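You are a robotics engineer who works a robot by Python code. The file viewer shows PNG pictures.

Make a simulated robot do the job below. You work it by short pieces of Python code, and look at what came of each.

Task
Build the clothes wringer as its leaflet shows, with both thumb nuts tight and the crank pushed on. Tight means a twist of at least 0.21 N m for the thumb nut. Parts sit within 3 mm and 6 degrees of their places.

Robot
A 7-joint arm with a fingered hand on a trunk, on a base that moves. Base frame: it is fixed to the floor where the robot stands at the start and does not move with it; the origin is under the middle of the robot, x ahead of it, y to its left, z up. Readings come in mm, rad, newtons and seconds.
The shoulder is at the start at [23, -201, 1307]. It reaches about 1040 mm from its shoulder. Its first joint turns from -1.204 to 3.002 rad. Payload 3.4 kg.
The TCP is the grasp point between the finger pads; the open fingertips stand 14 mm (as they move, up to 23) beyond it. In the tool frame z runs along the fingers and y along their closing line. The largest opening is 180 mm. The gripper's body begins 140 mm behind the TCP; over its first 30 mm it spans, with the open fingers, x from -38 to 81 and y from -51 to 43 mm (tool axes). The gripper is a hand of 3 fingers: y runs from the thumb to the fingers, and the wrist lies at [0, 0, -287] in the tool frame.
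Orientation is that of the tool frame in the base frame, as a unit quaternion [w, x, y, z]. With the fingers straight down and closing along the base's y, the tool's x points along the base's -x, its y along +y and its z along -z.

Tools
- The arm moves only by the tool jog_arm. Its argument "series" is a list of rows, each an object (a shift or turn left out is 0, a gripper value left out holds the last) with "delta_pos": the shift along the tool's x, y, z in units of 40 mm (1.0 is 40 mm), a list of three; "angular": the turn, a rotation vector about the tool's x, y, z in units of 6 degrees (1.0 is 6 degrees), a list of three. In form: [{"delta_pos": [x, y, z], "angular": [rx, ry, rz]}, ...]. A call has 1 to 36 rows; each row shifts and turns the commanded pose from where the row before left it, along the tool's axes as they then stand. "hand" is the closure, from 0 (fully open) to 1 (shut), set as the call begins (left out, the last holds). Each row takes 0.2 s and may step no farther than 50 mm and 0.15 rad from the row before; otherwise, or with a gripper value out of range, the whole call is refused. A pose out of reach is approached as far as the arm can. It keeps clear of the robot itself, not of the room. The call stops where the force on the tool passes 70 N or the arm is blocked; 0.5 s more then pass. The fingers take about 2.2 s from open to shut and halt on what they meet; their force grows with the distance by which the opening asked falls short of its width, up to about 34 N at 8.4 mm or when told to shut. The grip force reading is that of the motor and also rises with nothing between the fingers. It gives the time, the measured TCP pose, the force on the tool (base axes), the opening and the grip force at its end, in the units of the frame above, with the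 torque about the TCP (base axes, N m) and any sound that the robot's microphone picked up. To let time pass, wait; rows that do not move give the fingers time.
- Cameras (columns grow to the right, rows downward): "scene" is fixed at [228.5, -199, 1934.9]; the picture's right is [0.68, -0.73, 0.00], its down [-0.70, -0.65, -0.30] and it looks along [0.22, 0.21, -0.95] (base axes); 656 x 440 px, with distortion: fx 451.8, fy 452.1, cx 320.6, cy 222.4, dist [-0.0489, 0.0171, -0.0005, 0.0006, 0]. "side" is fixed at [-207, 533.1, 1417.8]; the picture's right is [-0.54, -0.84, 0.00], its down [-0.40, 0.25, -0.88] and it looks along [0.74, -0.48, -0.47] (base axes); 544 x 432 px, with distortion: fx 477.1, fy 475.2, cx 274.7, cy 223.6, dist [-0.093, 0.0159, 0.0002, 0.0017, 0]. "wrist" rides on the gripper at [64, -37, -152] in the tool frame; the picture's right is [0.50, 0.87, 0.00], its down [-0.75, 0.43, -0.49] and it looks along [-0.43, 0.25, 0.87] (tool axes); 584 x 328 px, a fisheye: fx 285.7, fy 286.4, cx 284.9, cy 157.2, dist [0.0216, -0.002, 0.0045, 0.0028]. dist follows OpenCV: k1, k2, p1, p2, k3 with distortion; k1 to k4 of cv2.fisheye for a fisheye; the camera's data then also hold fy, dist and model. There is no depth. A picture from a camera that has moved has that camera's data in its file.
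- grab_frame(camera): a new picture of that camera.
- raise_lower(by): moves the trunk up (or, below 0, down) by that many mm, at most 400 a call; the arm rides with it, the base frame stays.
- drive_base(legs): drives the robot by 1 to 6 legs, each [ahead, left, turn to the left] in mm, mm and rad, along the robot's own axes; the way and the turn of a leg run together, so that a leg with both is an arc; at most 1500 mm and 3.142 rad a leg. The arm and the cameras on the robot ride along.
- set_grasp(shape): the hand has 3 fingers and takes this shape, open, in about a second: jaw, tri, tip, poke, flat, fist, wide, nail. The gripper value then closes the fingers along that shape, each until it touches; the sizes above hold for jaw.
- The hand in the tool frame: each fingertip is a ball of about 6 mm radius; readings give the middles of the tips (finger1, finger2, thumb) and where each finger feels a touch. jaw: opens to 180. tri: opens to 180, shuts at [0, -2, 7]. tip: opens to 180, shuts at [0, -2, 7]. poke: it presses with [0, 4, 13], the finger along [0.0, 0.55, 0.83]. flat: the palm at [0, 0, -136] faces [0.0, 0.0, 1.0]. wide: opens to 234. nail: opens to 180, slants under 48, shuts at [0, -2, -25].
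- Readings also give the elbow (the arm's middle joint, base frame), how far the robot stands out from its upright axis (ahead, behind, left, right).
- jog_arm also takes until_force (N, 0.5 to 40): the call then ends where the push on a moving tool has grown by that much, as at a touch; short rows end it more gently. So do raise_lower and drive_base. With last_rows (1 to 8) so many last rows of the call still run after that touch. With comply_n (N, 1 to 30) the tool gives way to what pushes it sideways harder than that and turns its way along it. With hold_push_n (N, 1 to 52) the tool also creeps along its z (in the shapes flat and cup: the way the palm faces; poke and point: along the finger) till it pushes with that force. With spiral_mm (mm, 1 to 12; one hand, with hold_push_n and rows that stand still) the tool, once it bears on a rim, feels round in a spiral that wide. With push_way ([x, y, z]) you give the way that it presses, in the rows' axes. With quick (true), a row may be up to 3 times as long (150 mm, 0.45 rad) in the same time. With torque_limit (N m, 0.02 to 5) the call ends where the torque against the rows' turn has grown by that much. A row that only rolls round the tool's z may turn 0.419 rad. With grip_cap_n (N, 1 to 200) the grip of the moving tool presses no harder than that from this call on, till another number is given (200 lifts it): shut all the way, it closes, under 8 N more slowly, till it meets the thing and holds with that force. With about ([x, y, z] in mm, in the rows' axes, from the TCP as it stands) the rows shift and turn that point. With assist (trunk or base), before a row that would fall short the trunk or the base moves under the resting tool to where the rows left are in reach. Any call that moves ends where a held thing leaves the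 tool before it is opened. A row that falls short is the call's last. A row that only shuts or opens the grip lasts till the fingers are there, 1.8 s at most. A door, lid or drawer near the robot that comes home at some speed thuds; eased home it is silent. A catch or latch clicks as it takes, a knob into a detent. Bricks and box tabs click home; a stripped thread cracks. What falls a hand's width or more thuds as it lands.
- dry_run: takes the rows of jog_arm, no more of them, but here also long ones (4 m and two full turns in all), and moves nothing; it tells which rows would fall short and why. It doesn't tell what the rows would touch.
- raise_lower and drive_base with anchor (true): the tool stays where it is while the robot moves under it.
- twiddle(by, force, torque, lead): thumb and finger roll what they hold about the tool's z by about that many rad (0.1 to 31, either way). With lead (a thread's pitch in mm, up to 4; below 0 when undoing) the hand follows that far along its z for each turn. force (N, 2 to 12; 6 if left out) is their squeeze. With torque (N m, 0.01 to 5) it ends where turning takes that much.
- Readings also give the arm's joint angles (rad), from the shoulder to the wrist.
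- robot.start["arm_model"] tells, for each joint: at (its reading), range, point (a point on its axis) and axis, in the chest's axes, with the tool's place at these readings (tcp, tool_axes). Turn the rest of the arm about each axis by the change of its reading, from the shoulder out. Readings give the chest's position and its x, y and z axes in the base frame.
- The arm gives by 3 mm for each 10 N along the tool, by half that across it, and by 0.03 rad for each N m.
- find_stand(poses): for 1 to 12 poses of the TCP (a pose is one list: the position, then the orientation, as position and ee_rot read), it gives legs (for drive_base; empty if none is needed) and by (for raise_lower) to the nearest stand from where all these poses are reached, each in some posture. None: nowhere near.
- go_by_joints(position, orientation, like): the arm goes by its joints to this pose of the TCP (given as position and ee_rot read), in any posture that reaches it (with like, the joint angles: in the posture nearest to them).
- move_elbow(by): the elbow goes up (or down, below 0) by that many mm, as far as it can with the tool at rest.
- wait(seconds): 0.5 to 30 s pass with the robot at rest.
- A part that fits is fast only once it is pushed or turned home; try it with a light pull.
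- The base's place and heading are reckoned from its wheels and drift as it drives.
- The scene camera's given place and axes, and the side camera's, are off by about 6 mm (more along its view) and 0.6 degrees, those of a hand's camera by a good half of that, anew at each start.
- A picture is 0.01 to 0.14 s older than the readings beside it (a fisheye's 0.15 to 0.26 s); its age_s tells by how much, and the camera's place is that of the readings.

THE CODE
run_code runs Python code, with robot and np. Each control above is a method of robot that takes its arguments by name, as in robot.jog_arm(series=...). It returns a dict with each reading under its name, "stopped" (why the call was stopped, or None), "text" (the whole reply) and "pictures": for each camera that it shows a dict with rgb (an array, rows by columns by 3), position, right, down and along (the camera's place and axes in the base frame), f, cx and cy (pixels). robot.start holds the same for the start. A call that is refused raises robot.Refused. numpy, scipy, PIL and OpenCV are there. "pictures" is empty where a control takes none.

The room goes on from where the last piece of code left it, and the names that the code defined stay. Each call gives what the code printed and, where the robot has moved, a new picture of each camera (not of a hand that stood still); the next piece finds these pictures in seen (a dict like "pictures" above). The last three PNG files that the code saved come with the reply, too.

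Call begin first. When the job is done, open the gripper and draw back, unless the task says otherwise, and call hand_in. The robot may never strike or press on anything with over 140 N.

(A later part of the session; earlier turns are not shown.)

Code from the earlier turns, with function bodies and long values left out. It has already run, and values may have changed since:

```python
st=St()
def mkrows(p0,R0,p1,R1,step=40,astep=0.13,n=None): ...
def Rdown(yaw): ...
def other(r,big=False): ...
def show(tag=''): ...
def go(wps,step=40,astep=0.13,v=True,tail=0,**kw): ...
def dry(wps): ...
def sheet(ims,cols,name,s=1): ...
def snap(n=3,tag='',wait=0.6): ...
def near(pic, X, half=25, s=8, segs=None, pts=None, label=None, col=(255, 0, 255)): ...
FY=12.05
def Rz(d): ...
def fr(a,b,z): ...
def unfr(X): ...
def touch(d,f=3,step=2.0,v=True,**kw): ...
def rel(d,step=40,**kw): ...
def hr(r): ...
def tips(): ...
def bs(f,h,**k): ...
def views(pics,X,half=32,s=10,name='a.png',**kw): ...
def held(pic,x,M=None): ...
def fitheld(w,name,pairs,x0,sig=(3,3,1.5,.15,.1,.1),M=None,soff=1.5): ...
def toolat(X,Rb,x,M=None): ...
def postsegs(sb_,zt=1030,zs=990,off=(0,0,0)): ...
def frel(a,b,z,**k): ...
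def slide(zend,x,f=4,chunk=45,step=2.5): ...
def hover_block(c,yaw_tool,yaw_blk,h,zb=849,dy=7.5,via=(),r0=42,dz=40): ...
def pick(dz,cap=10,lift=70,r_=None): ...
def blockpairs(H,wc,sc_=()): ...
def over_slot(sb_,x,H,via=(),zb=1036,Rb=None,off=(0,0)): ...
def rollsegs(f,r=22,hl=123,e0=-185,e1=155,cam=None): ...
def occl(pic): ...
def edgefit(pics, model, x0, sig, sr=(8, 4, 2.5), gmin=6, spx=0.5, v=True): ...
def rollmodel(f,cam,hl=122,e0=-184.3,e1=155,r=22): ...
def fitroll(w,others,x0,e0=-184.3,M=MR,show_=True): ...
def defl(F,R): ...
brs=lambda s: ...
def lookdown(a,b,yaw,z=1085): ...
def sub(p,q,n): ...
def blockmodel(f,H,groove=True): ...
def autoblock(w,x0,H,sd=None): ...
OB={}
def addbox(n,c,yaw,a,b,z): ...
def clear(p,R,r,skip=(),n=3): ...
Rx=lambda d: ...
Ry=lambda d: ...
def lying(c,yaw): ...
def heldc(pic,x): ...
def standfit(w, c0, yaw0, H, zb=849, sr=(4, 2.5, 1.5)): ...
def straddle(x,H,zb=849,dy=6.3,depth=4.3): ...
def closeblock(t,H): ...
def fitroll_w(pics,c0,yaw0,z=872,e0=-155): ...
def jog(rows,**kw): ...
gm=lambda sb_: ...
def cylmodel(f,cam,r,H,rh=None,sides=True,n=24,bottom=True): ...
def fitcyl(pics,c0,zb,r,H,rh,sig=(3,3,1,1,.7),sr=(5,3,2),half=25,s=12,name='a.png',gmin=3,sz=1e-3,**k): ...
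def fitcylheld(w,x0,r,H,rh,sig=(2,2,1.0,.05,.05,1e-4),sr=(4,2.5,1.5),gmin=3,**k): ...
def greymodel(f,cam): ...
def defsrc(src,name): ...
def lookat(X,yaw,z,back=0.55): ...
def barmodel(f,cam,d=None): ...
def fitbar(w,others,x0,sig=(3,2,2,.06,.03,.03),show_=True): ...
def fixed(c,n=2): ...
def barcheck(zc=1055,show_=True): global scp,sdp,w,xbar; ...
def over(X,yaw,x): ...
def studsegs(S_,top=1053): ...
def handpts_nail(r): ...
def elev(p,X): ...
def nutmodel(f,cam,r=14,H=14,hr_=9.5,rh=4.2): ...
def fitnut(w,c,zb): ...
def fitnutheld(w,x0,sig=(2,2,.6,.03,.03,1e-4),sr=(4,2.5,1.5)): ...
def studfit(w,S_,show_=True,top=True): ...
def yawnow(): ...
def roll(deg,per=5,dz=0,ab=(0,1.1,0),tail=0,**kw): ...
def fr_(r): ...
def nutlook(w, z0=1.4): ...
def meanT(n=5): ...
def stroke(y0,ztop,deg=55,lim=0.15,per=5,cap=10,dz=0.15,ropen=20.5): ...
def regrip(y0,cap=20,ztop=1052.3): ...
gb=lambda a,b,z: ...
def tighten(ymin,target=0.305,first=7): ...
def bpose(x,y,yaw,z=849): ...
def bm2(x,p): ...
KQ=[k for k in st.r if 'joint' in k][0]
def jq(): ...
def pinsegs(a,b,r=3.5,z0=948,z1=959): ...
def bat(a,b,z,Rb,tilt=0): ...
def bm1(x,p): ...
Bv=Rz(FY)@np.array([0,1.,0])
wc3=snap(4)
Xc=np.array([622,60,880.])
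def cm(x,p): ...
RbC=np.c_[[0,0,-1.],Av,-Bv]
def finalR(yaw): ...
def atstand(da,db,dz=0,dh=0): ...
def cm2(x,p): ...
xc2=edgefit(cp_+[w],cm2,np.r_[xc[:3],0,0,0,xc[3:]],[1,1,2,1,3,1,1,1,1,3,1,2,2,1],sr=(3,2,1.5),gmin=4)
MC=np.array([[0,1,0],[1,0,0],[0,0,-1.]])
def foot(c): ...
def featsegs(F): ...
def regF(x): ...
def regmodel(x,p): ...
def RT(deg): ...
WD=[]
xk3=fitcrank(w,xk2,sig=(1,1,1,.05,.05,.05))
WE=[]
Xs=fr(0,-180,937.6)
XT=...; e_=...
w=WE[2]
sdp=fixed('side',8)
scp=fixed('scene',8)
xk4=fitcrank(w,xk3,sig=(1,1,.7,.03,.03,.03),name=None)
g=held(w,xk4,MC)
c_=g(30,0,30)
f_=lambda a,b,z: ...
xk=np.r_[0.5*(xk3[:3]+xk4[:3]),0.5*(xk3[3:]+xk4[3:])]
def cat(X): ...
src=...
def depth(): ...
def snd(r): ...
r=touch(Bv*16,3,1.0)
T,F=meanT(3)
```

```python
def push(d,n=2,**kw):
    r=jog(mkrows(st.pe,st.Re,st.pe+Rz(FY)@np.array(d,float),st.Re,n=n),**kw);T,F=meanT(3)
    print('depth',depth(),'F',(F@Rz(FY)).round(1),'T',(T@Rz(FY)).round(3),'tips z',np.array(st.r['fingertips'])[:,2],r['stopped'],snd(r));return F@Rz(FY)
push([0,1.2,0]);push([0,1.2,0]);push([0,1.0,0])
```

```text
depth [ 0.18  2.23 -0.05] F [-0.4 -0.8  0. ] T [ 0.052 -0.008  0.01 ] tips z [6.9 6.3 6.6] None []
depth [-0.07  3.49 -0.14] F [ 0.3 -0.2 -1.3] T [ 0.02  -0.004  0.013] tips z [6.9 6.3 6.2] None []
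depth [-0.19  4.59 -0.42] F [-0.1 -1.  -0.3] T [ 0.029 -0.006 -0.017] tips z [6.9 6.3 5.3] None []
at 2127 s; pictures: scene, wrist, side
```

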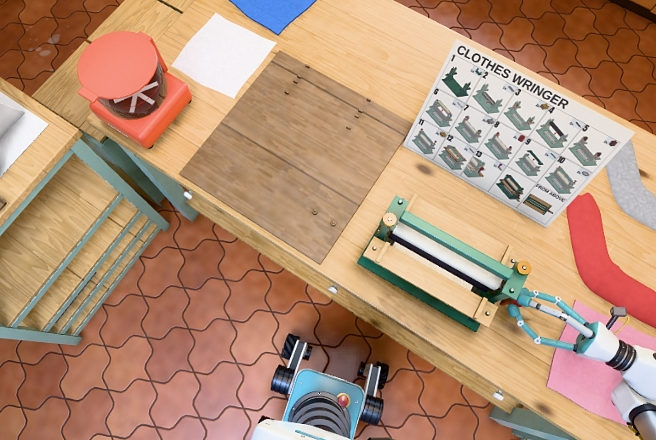

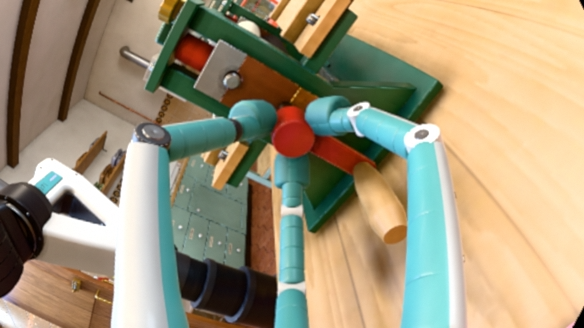

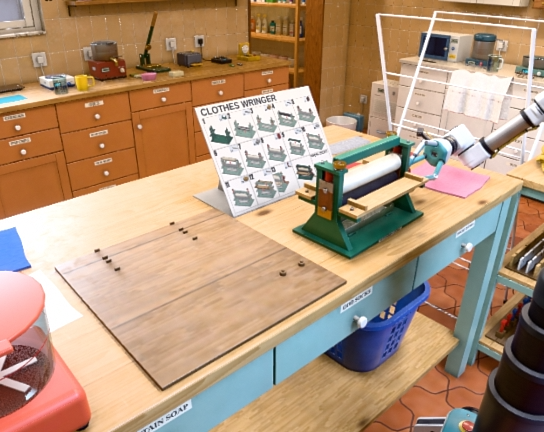

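```python
for k in range(9):
    F=push([0,2.0,0],until_force=8)
    if F[1]<-5 or st.r['stopped']: break
crankcheck()
```

```text
depth [-0.32  6.31 -0.33] F [ 0.7 -0.1 -1.7] T [ 0.019 -0.021  0.007] tips z [6.9 6.3 5.3] None []
depth [-0.42  8.45 -0.46] F [ 0.   0.1 -1. ] T [0.011 0.005 0.007] tips z [6.9 6.3 5.3] None []
depth [-0.5  10.49 -0.32] F [ 0.4  0.2 -1.3] T [ 0.006 -0.004  0.007] tips z [6.9 6.3 5.3] None []
depth [-0.55 12.65 -0.22] F [ 0.3 -0.1 -1.5] T [ 0.016 -0.021 -0.01 ] tips z [6.9 6.3 5.3] None []
depth [-0.6  14.7  -0.07] F [-0.3 -0.1 -1.6] T [ 0.025 -0.012  0.013] tips z [6.9 6.3 5.3] None []
depth [-0.69 16.52 -0.11] F [-0.2 -0.3 -1.2] T [ 0.032 -0.01  -0.007] tips z [6.9 6.3 5.3] None []
depth [-0.6  18.31 -0.17] F [-0.6 -2.  -0.1] T [0.013 0.    0.033] tips z [6.7 6.2 5.3] None []
depth [-0.62 20.1  -0.12] F [-0.6 -5.1 -0.1] T [ 0.013 -0.003  0.017] tips z [6.7 6.2 5.3] None ['heard: snap']
n [38] med px 0.03
t [ 0.47  1.31 19.57] deg [ 6.04 -1.62  4.7 ]
mouth - tip [-0.82 18.87  0.11] axis [-0.012  1.     0.01 ] arm [-0.018  0.01  -1.   ]
at 2148 s; pictures: scene, wrist, side, a.png
```

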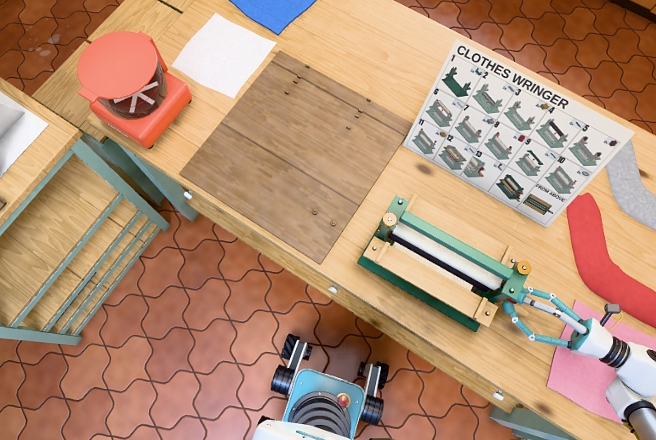

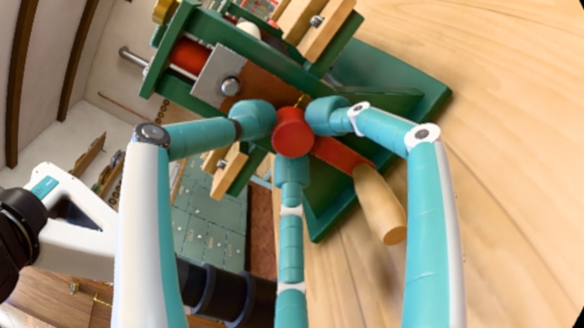

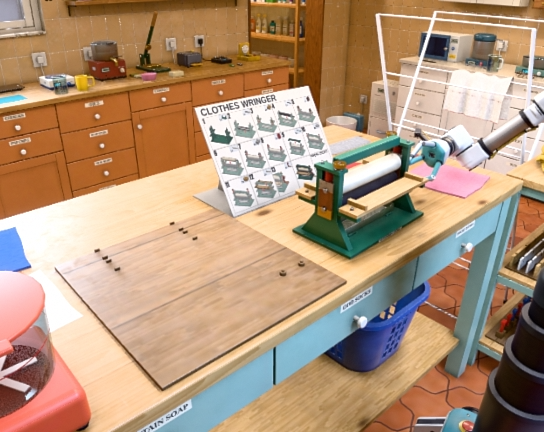

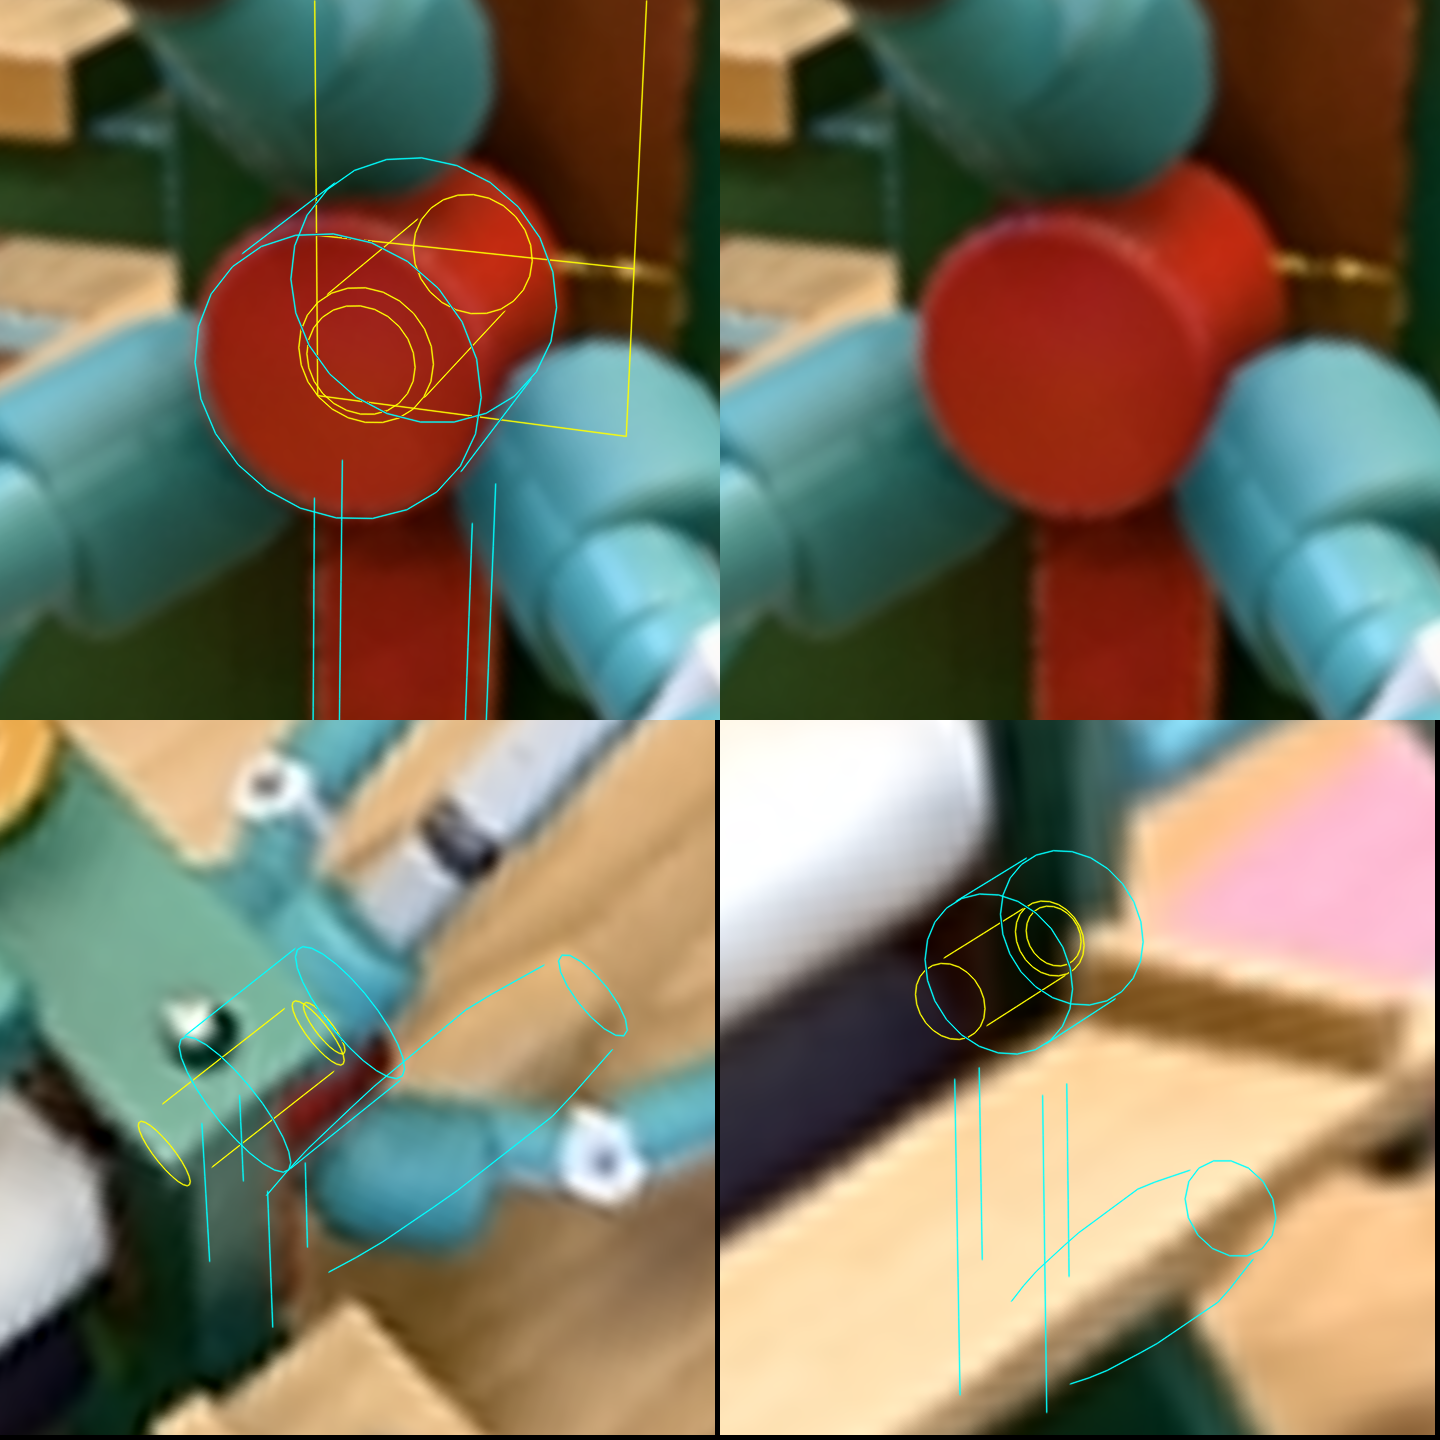

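```python
push([0,1.2,0],until_force=10);push([0,0.8,0],until_force=10)
for k in range(12):
    F=push([0,-1.0,0],until_force=8)
    if F[1]>5.5: break
tips()
```

```text
depth [-0.75 20.9   0.11] F [-0.7 -5.9  1. ] T [0.005 0.009 0.037] tips z [6.7 6.2 5.9] None []
depth [-0.74 21.7   0.11] F [-0.3 -7.9  0.5] T [-0.006 -0.012 -0.003] tips z [6.9 6.2 5.9] None []
depth [-0.74 20.7   0.12] F [-0.9 -7.2  0.6] T [ 0.014 -0.031  0.017] tips z [6.9 6.2 5.9] None []
depth [-0.74 19.7   0.12] F [ 0.2 -4.7 -0.9] T [-0.004 -0.006  0.017] tips z [6.9 6.2 5.9] None []
depth [-0.74 18.7   0.11] F [-0.3 -4.3  0.4] T [0.007 0.001 0.   ] tips z [7.6 6.2 5.9] None []
depth [-0.74 17.7   0.11] F [-0.8 -2.3 -1.6] T [-0.015 -0.02   0.03 ] tips z [6.8 6.2 5.9] None []
depth [-0.74 16.7   0.11] F [-0.2  1.  -2.3] T [ 0.017 -0.014  0.033] tips z [6.8 6.2 5.9] None []
depth [-0.7  16.14 -0.  ] F [-1.2  3.  -1.3] T [ 0.018 -0.011  0.03 ] tips z [6.8 6.2 6.1] None []
depth [-0.7  15.14 -0.  ] F [ 1.1  3.8 -2.2] T [ 0.048 -0.013  0.04 ] tips z [6.7 6.2 6.1] None []
depth [-0.75 14.17  0.2 ] F [-0.1  4.1 -1.1] T [ 0.034 -0.018  0.01 ] tips z [6.7 6.  7.1] None []
depth [-0.75 13.17  0.2 ] F [ 0.   3.9 -1.9] T [ 0.017 -0.004  0.017] tips z [6.7 6.  5.9] None []
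depth [-0.75 12.17  0.2 ] F [ 0.5  3.8 -2.9] T [0.033 0.01  0.01 ] tips z [6.7 7.1 5.9] None []
depth [-0.95 11.38  0.41] F [ 0.8  3.8 -2.5] T [ 0.009 -0.005  0.017] tips z [7.1 7.2 5.9] None []
depth [-0.89 10.61  0.52] F [ 0.3  4.2 -2.1] T [0.034 0.016 0.033] tips z [6.2 6.8 5.9] None []
   tips [[14.1, 11.5, 6.2], [-12.4, 10.2, 6.8], [0.1, -14.5, 5.9]] touch [[11.7, 8.0, 7.3], [-9.0, 8.7, 6.4], [0.6, -9.8, 6.9]] w 20.7 ff 15.8
at 2184 s; pictures: scene, wrist, side
```

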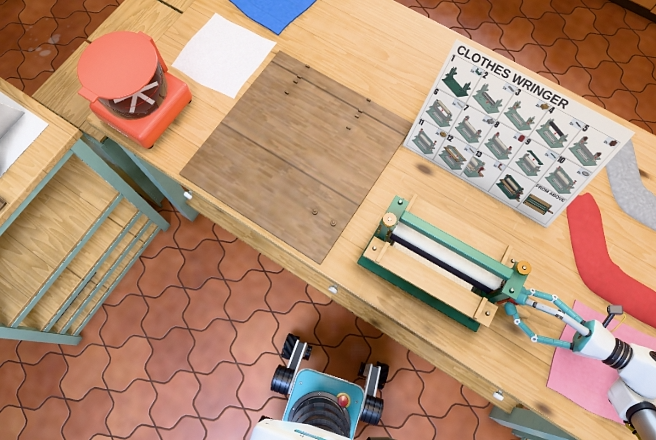

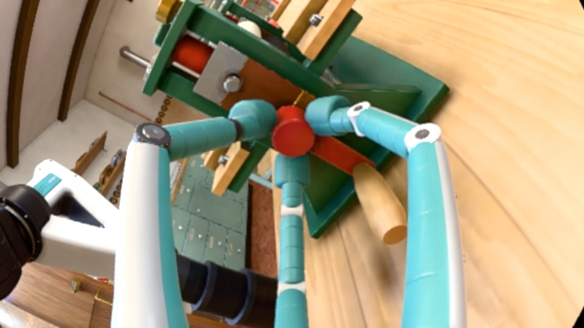

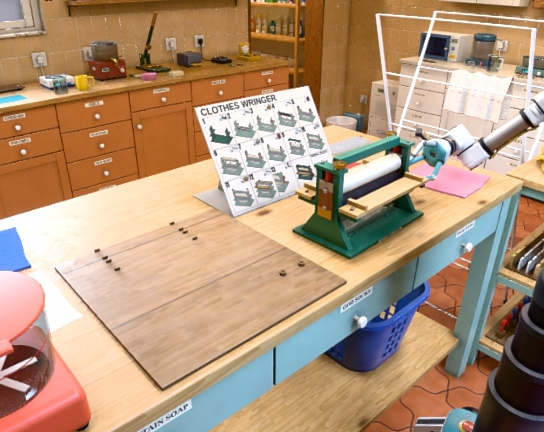

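```python
sd_push,sc_push,w_push=sdp,scp,w
sd_pull=fixed('side',10);sc_pull=fixed('scene',10)
ims=[]
for sd_,sc_ in ((sd_push,sc_push),(sd_pull,sc_pull)):
    ims+=[near(sd_,fr(0,150,945),32,8),near(sc_,fr(-20,123,945),32,8),near(sd_,fr(-20,-123,955),32,8)]
sheet(ims,3,'a.png')
df=lambda a,b,X,h,s:np.clip(128+3*(near(a,X,h,s).astype(int)-near(b,X,h,s)),0,255).astype(np.uint8)
sheet([df(sd_pull,sd_push,fr(0,0,945),(170,110),4),df(sc_pull,sc_push,fr(0,0,945),(200,110),3.4)],1,'b.png')
```

```text
at 2184 s; pictures: a.png, b.png
```

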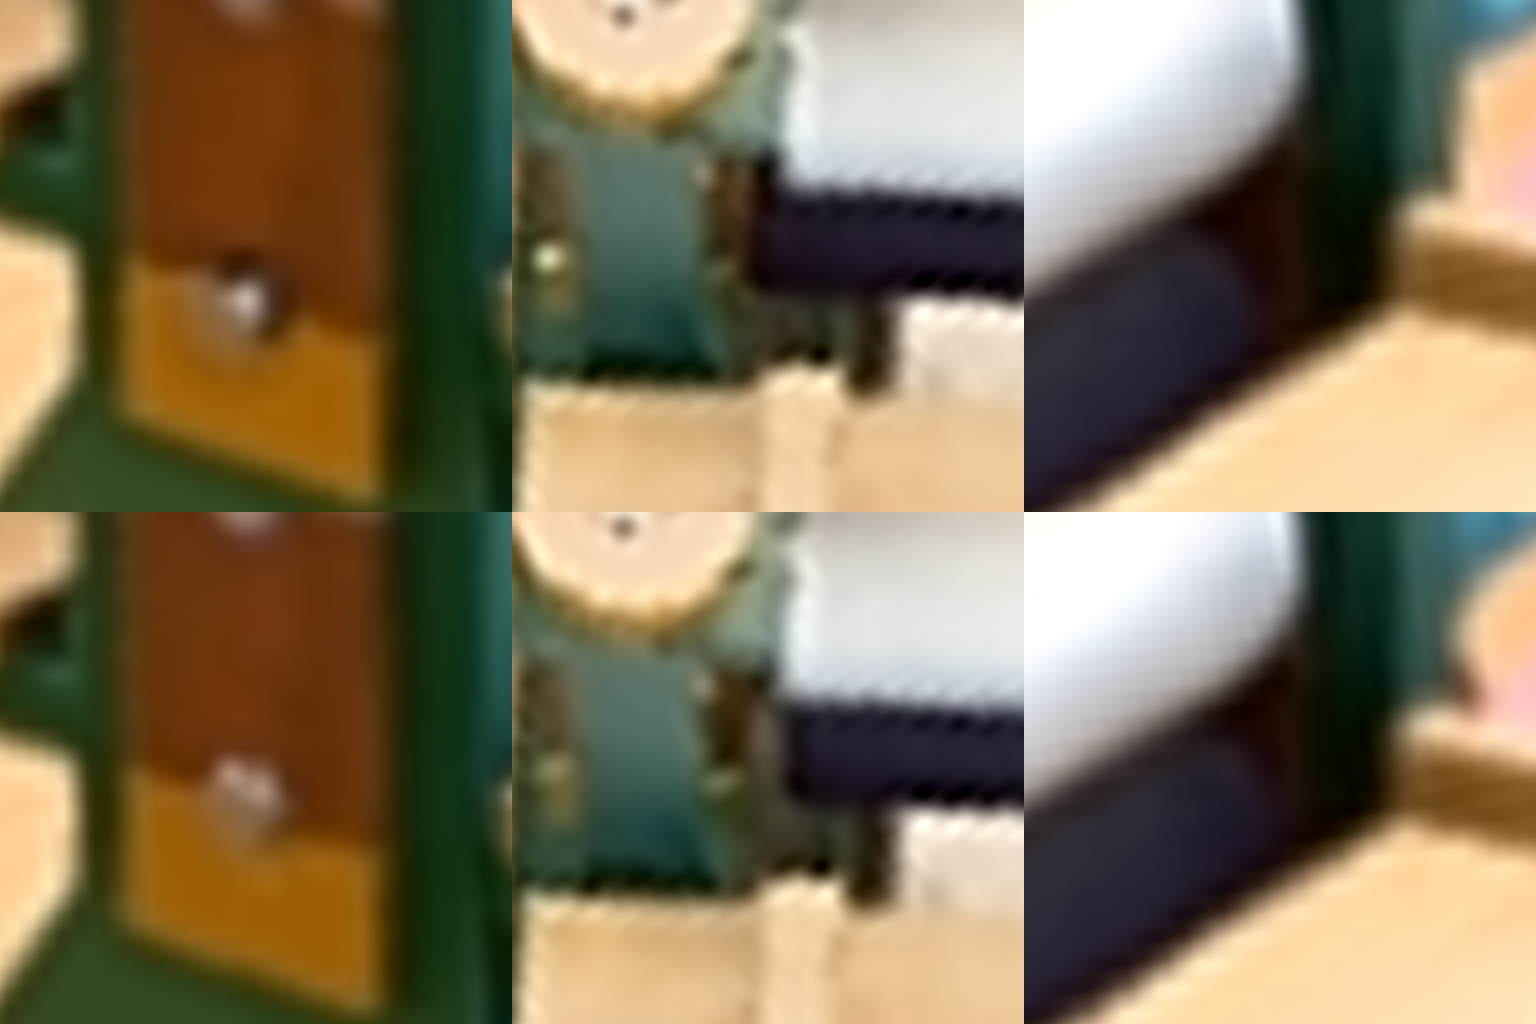

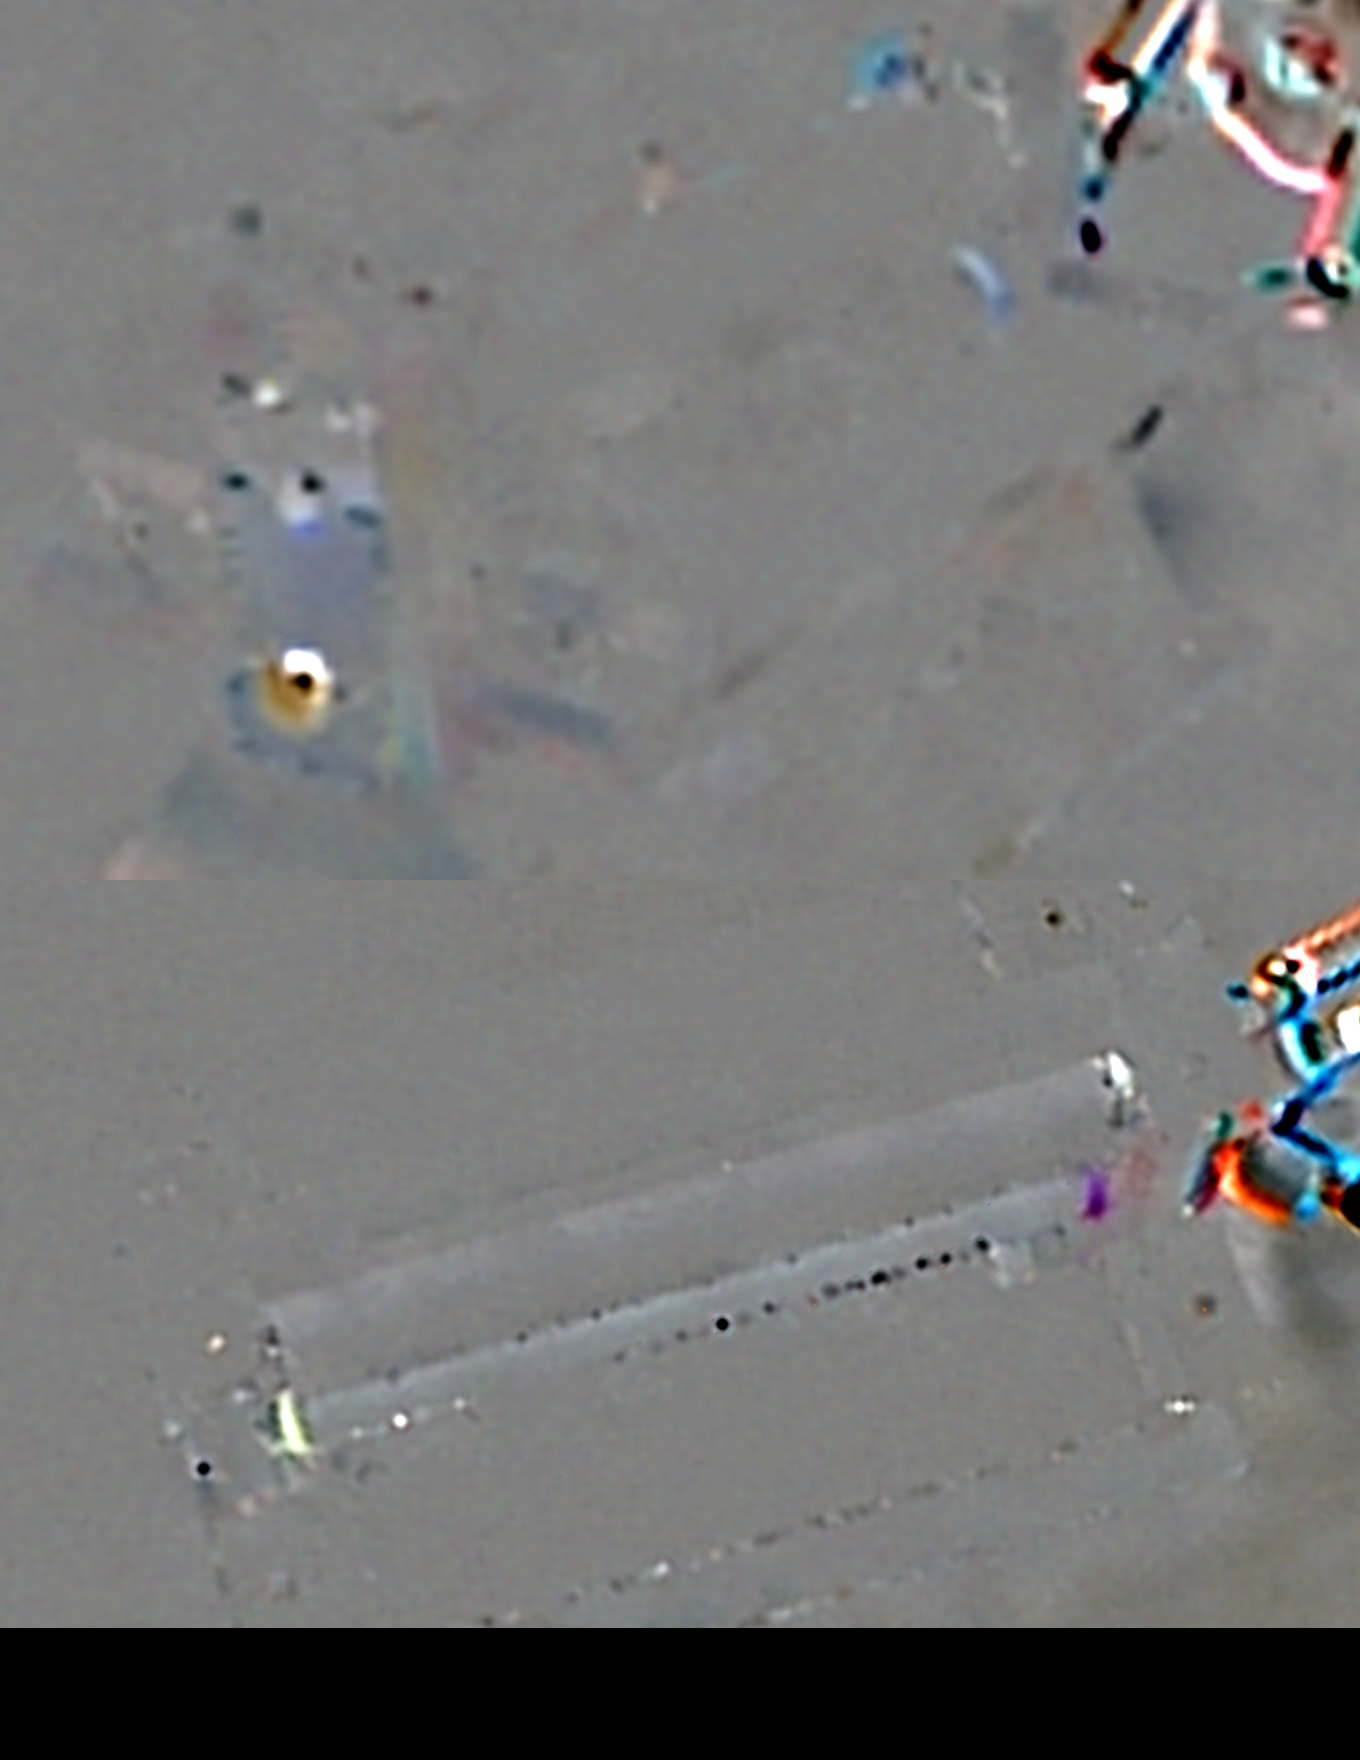

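```python
for k in range(5):
    F=push([0,-0.9,0],until_force=8)
    if F[1]>6.3: break
T,F=meanT(5);print(F@Rz(FY),depth())
sd_pull2=fixed('side',8);sc_pull2=fixed('scene',8)
sheet([near(sc_,fr(-20,sb_*123,945),25,10) for sb_ in (1,-1) for sc_ in (sc_push,sc_pull,sc_pull2)],3,'a.png')
```

```text
depth [-0.9   9.71  0.52] F [ 0.4  4.8 -2.2] T [0.031 0.017 0.03 ] tips z [7.6 6.8 5.9] None []
depth [-0.9   8.81  0.52] F [-0.   7.  -2.2] T [ 0.042 -0.009  0.02 ] tips z [7.7 6.8 5.9] None []
[-0.145  6.984 -2.3  ] [-0.9   8.81  0.52]
at 2192 s; pictures: scene, wrist, side, a.png
```

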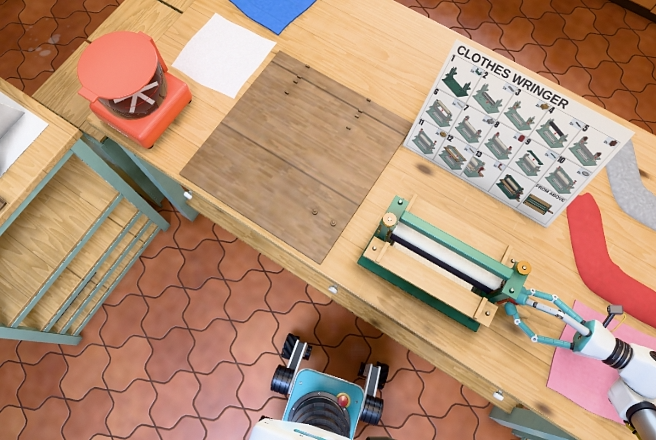

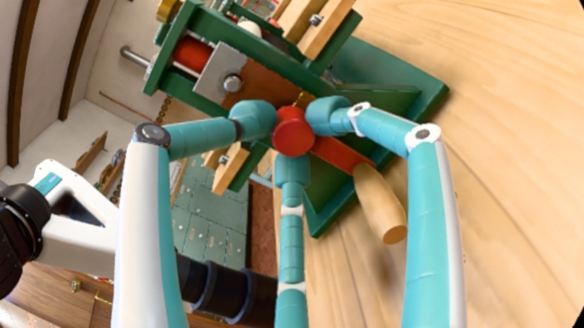

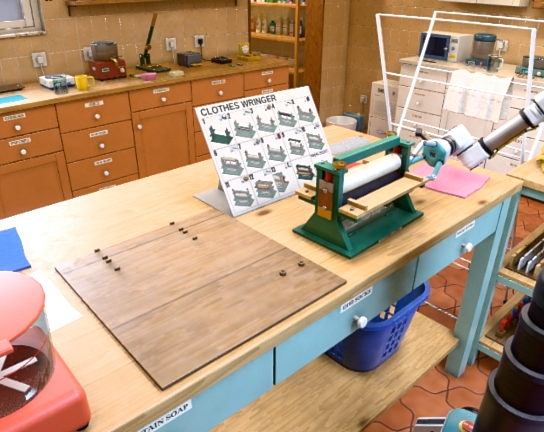

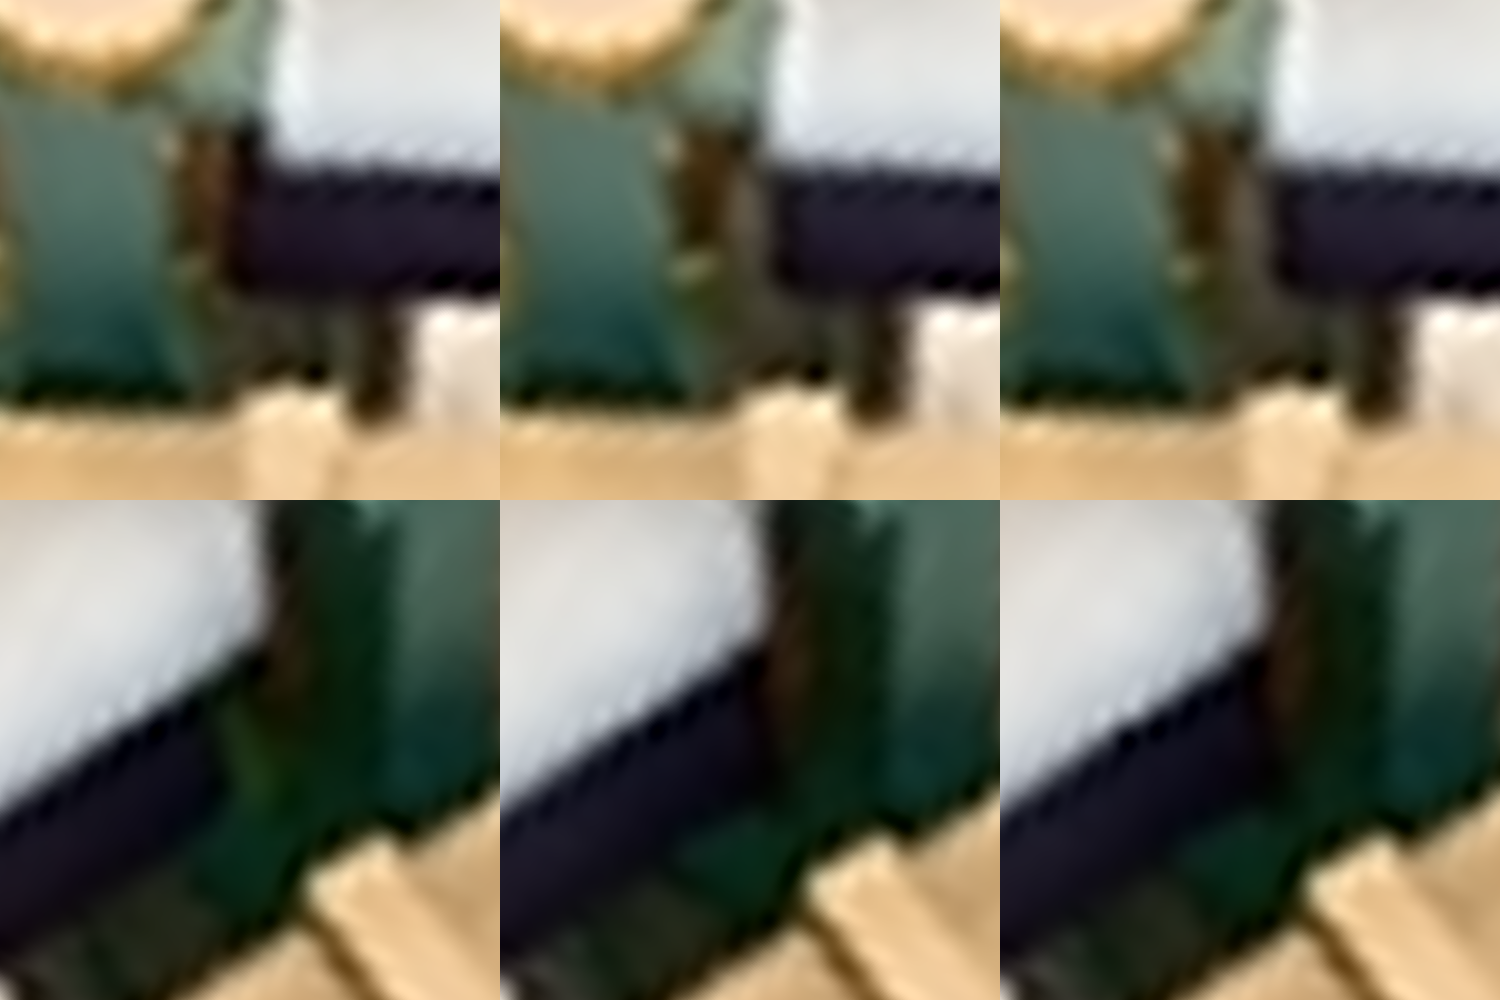

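```python
d_=depth()
push([0.2,15.0-d_[1],-0.3],n=6)
push([0,1.1,0]);push([0,1.1,0])
F=push([0,-2.1,0])
sd_mid=fixed('side',8);sc_mid=fixed('scene',8)
sheet([near(sc_,fr(-20,sb_*123,945),25,10) for sb_ in (1,-1) for sc_ in (sc_push,sc_mid,sc_pull2)],3,'a.png')
w=snap(4);xk=fitcrank(w,xk,sig=(.7,.7,.5,.02,.02,.03),name=None);g=held(w,xk,MC)
print('axis',((g(0,0,0)-g(0,0,1))@Rz(FY)).round(3),'arm',((g(1,0,0)-g(0,0,0))@Rz(FY)).round(3))
```

```text
depth [-0.84 14.66  0.42] F [ 0.3 -3.2 -1.7] T [ 0.002 -0.004  0.007] tips z [7.7 5.9 5.4] None []
depth [-0.77 15.55  0.47] F [-0.9 -3.6 -2.2] T [0.003 0.013 0.03 ] tips z [7.7 5.9 5.4] None []
depth [-0.88 16.36  0.78] F [ 0.5 -3.7 -2.1] T [-0.023  0.002  0.01 ] tips z [7.7 5.9 5.4] None []
depth [-0.88 14.26  0.78] F [ 0.4 -0.8 -2.8] T [-0.01   0.015  0.013] tips z [7.1 5.3 5.4] None []
n [39] med px 0.05
t [ 0.88  1.51 19.45] deg [ 6.41 -1.45  4.59]
axis [-0.009  1.     0.017] arm [-0.014  0.017 -1.   ]
at 2204 s; pictures: scene, wrist, side, a.png
```

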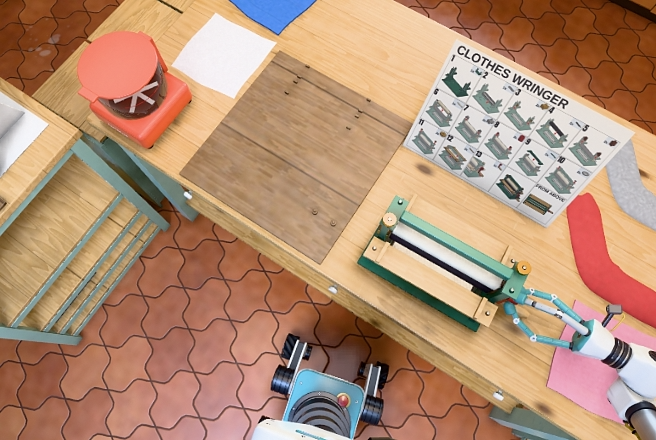

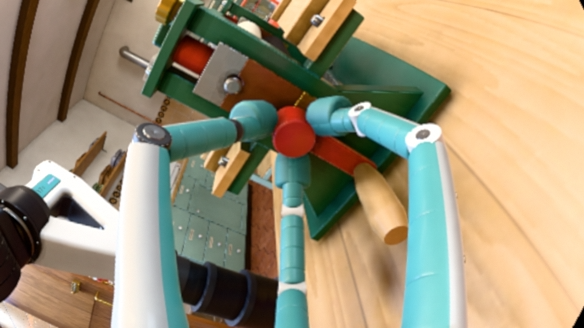

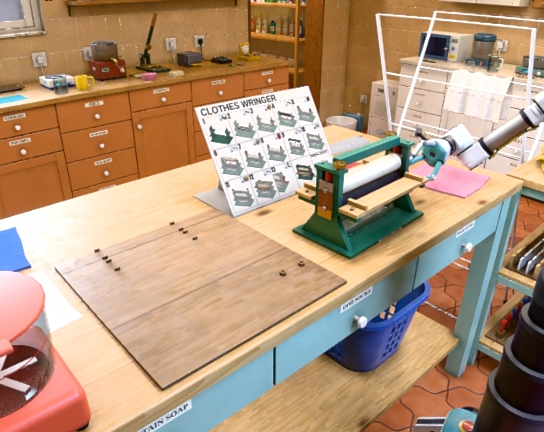

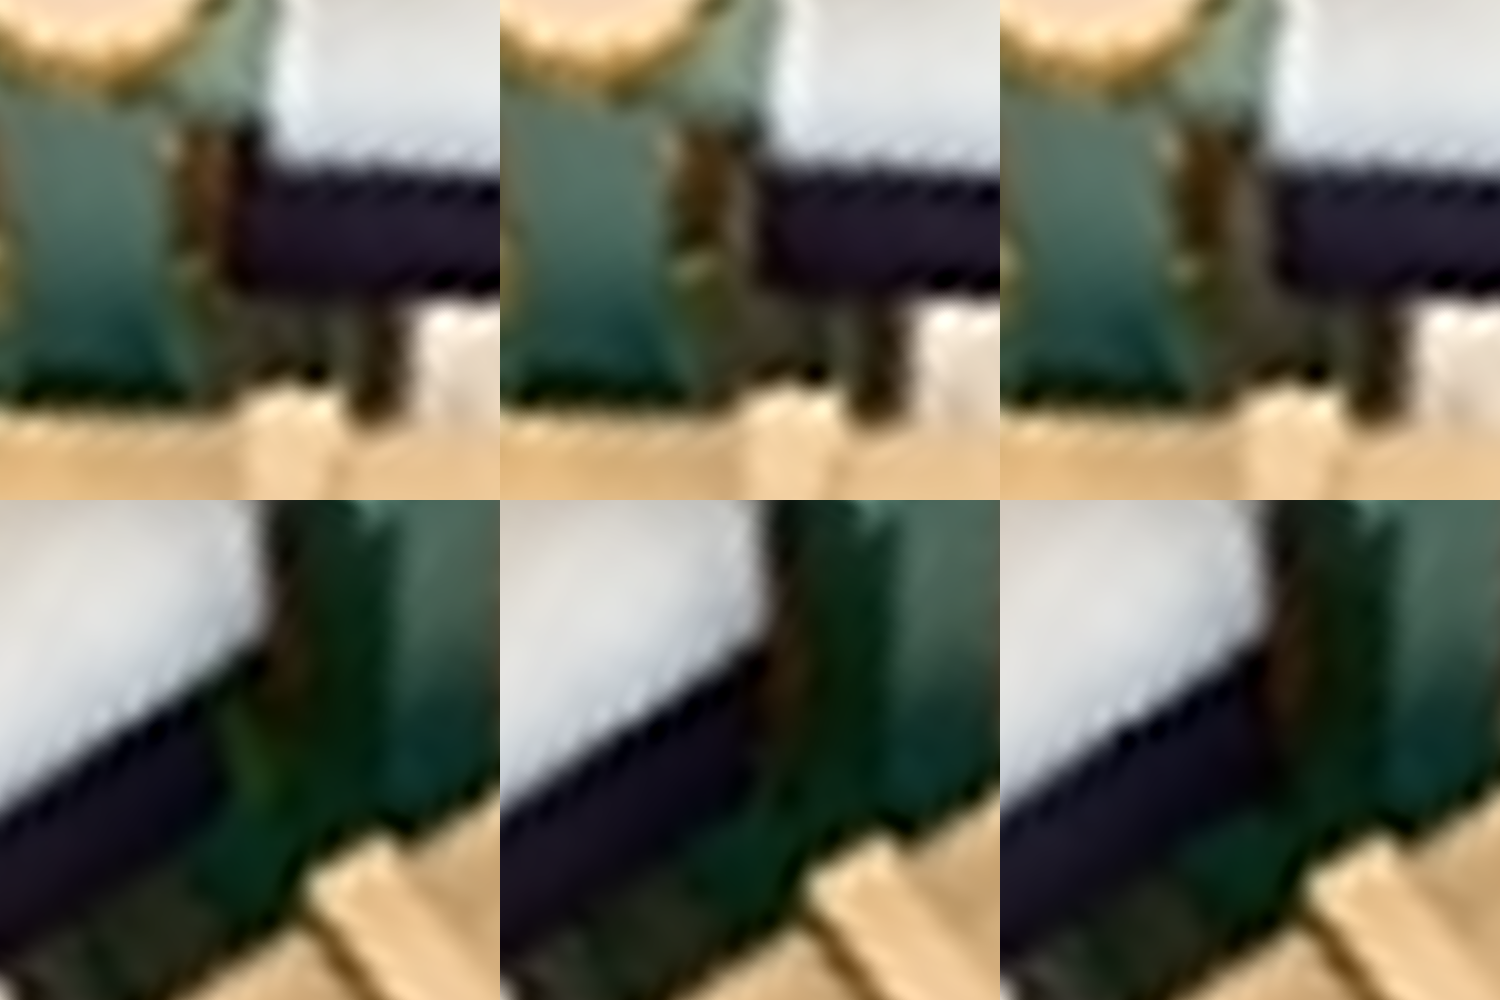

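```python
r=jog([{}],hand=hr(27)); show(); tips(); print(snd(r))
r=rel(-Bv*35,step=4,until_force=4); wristinfo(st.r[KQ]); wf0=snap(4)
r=rel(-Bv*20+[0,0,40],step=6,until_force=4); wristinfo(st.r[KQ]); wf1=snap(4)
off=fr(0.1,-182.5,937.7)-XT
o_=XT+Bv*14.3;gN=lambda a,b,z:o_+RbC@np.array([a,b,z],float)
sheet([near(p_,gN(30,0,30),62,6,segs=crankfull(gN,p_['position']),col=(0,255,255)) for p_ in (wf0,wf1)],2,'a.png')
```

```text
t 2205.1 est [ 625.4 -413.1  939.8] read [623.4, -412.8, 940.4] F [0.9, 0.1, -0.4] T [0.01, 0.0, 0.01] w 41.5 ff 0.1 
   tips [[23.8, 13.8, 6.7], [-22.8, 13.9, 7.0], [0.1, -26.4, 7.2]] touch None w 41.5 ff 0.1
[]
 t 2207.4 est [ 632.8 -447.2  939.8] read [633.4, -446.4, 939.6] F [0.4, -0.1, -0.3] T [0.02, 0.0, -0.04] w 41.4 ff 0.1 
   q [ 0.67  1.56 -1.45  1.55  0.12  1.33 -2.47] ax6 [0.71 0.21 0.67] wrist [ -11. -499.  973.] forearm end [ -60. -503.  928.] elbow [-300. -525. 1191.]
 t 2210.4 est [ 637.2 -466.7  979.8] read [638.4, -466.4, 979.5] F [-0.9, 0.4, -0.1] T [0.03, 0.02, 0.02] w 41.4 ff 0.0 
   q [ 0.69  1.62 -1.41  1.57  0.11  1.38 -2.41] ax6 [0.67 0.2  0.71] wrist [ -10. -518. 1011.] forearm end [ -56. -522.  964.] elbow [-313. -530. 1212.]
at 2211 s; pictures: scene, wrist, side, a.png
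```

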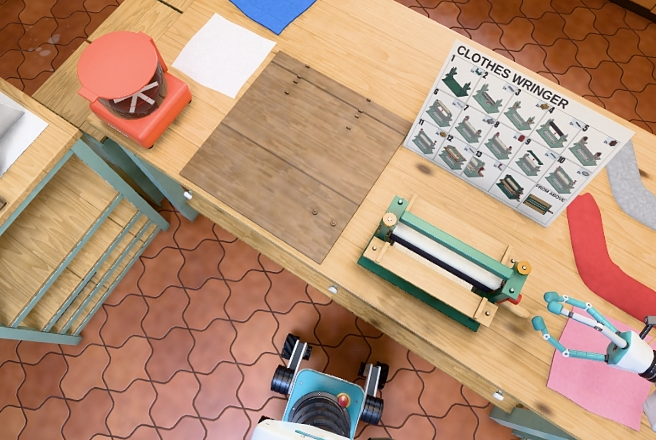

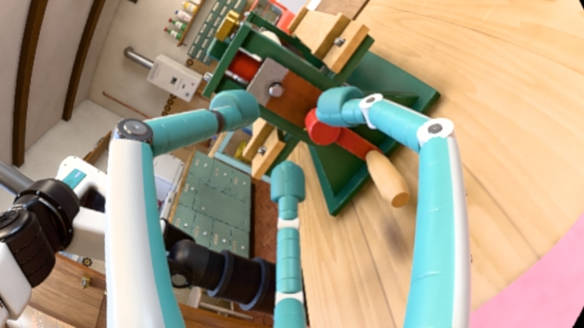

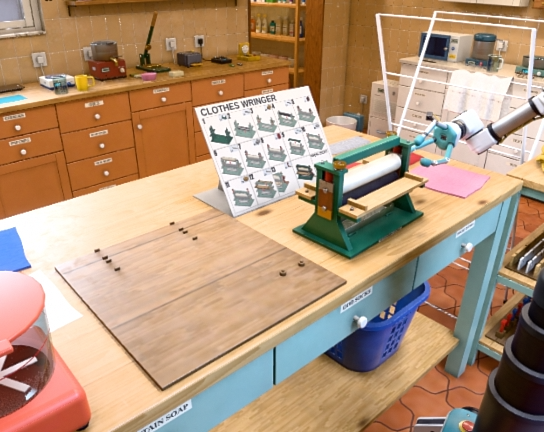

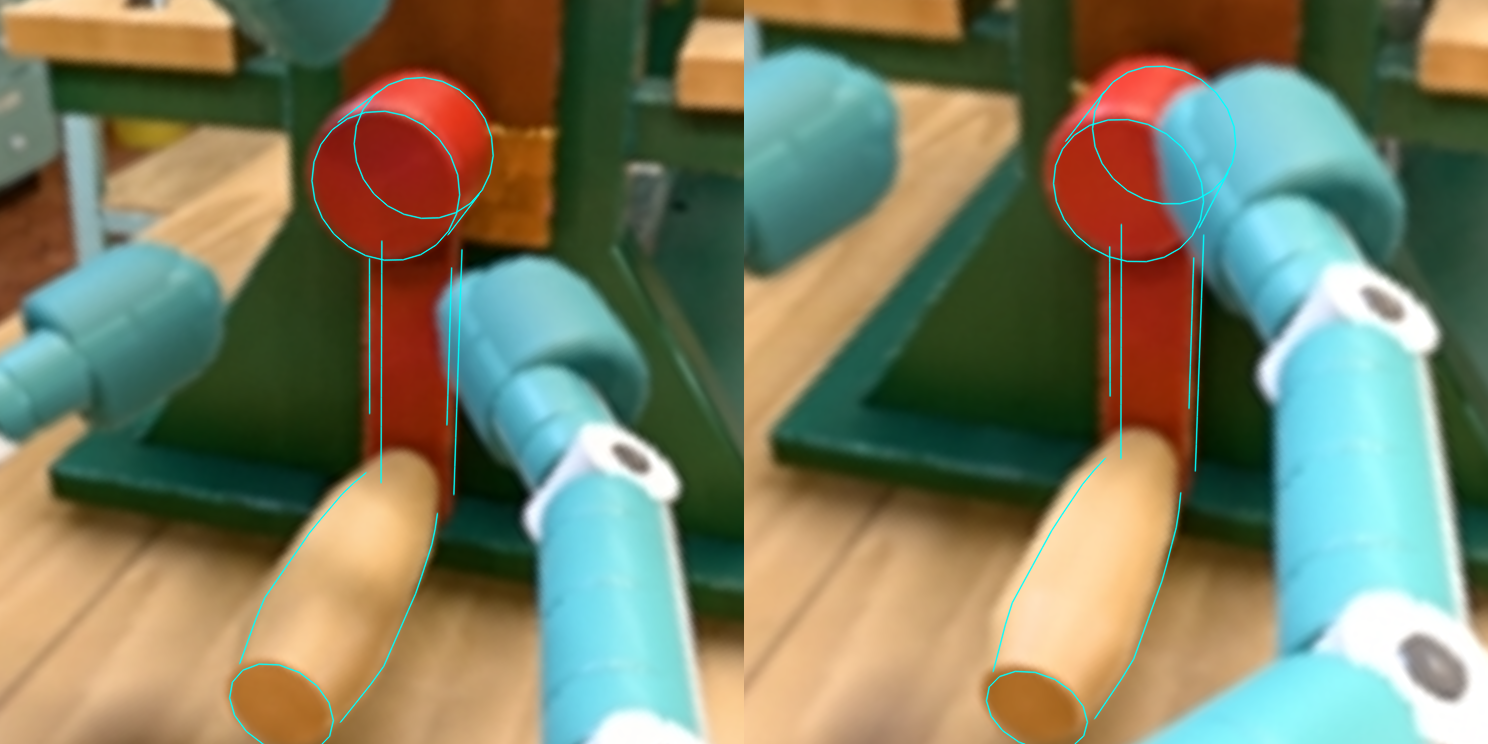

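```python
OB['crank']=(OB['plate'][0],OB['plate'][1],np.array([-14,-245,860.]),np.array([14,-160,952.]))
wps=[(fr(5,-262,1000),RT(80)),(fr(5,-262,1030),RT(50)),(fr(10,-262,1060),RT(20)),(fr(30,-240,1075),RT(0))]
print(dry(wps),[clear(p_,R_,27,n=1) for p_,R_ in wps])
go(wps,step=15,astep=0.08); jq()
r=robot.raise_lower(by=60.0); other(r,big=False); show()
WF=[]
for a_,b_,z_,yw_ in ((90,-170,1100,162),(60,-215,1095,130),(20,-245,1030,120),(100,-240,960,150)):
    p_,R_=fr(a_,b_,z_),Rdown(yw_);print(clear(p_,R_,27,n=2),dry([(p_,R_)]).split('\n')[0])
    go([(p_,R_)],step=20,v=False);WF.append(snap(5))
jq()
sheet([near(p_,gN(25,0,15),75,5) for p_ in WF],2,'a.png')
```

```text
every row is in reach
fingertips at the last pose, as now bent (base frame): [[696.0, -470.0, 1068.0], [650.0, -479.0, 1068.0], [664.0, -435.0, 1068.0]] [[(30.0, 'crank', 30)], [(60.5, 'crank', 30)], [(75.8, 'nutR', 60)], [(55.0, 'nutR', 62)]]
 t 2215.9 est [ 669.7 -460.3 1075.9] read [670.0, -460.0, 1077.1] F [0.7, -0.7, -0.3] T [0.0, -0.01, 0.01] w 41.8 ff 0.2 
   q [ 1.47  1.26 -0.98  1.76 -1.54  2.02 -0.84] elbow [503.3, -733.9, 1209.9] chest z 1215.1
   !! position jump [ 0.8 -1.7 57. ]
 t 2217.3 est [ 670.5 -462.  1132.5] read [670.5, -462.0, 1132.9] F [0.0, 0.2, 0.1] T [-0.02, 0.02, -0.01] w 41.8 ff 0.1 
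[(43.6, 'nutR', 30), (53.8, 'stud-11', 30)] every row is in reach
[(53.1, 'nutR', 30), (62.4, 'barR', 30)] every row is in reach
[(59.5, 'barR', 38), (59.9, 'nutR', 41)] every row is in reach
[(49.2, 'crank', 35), (62.9, 'barR', 49)] every row is in reach
   q [ 1.3   1.19 -1.26  1.57 -1.68  1.61 -0.25] elbow [508.3, -717.7, 1244.1] chest z 1282.7
at 2226 s; pictures: scene, wrist, side, a.png
```

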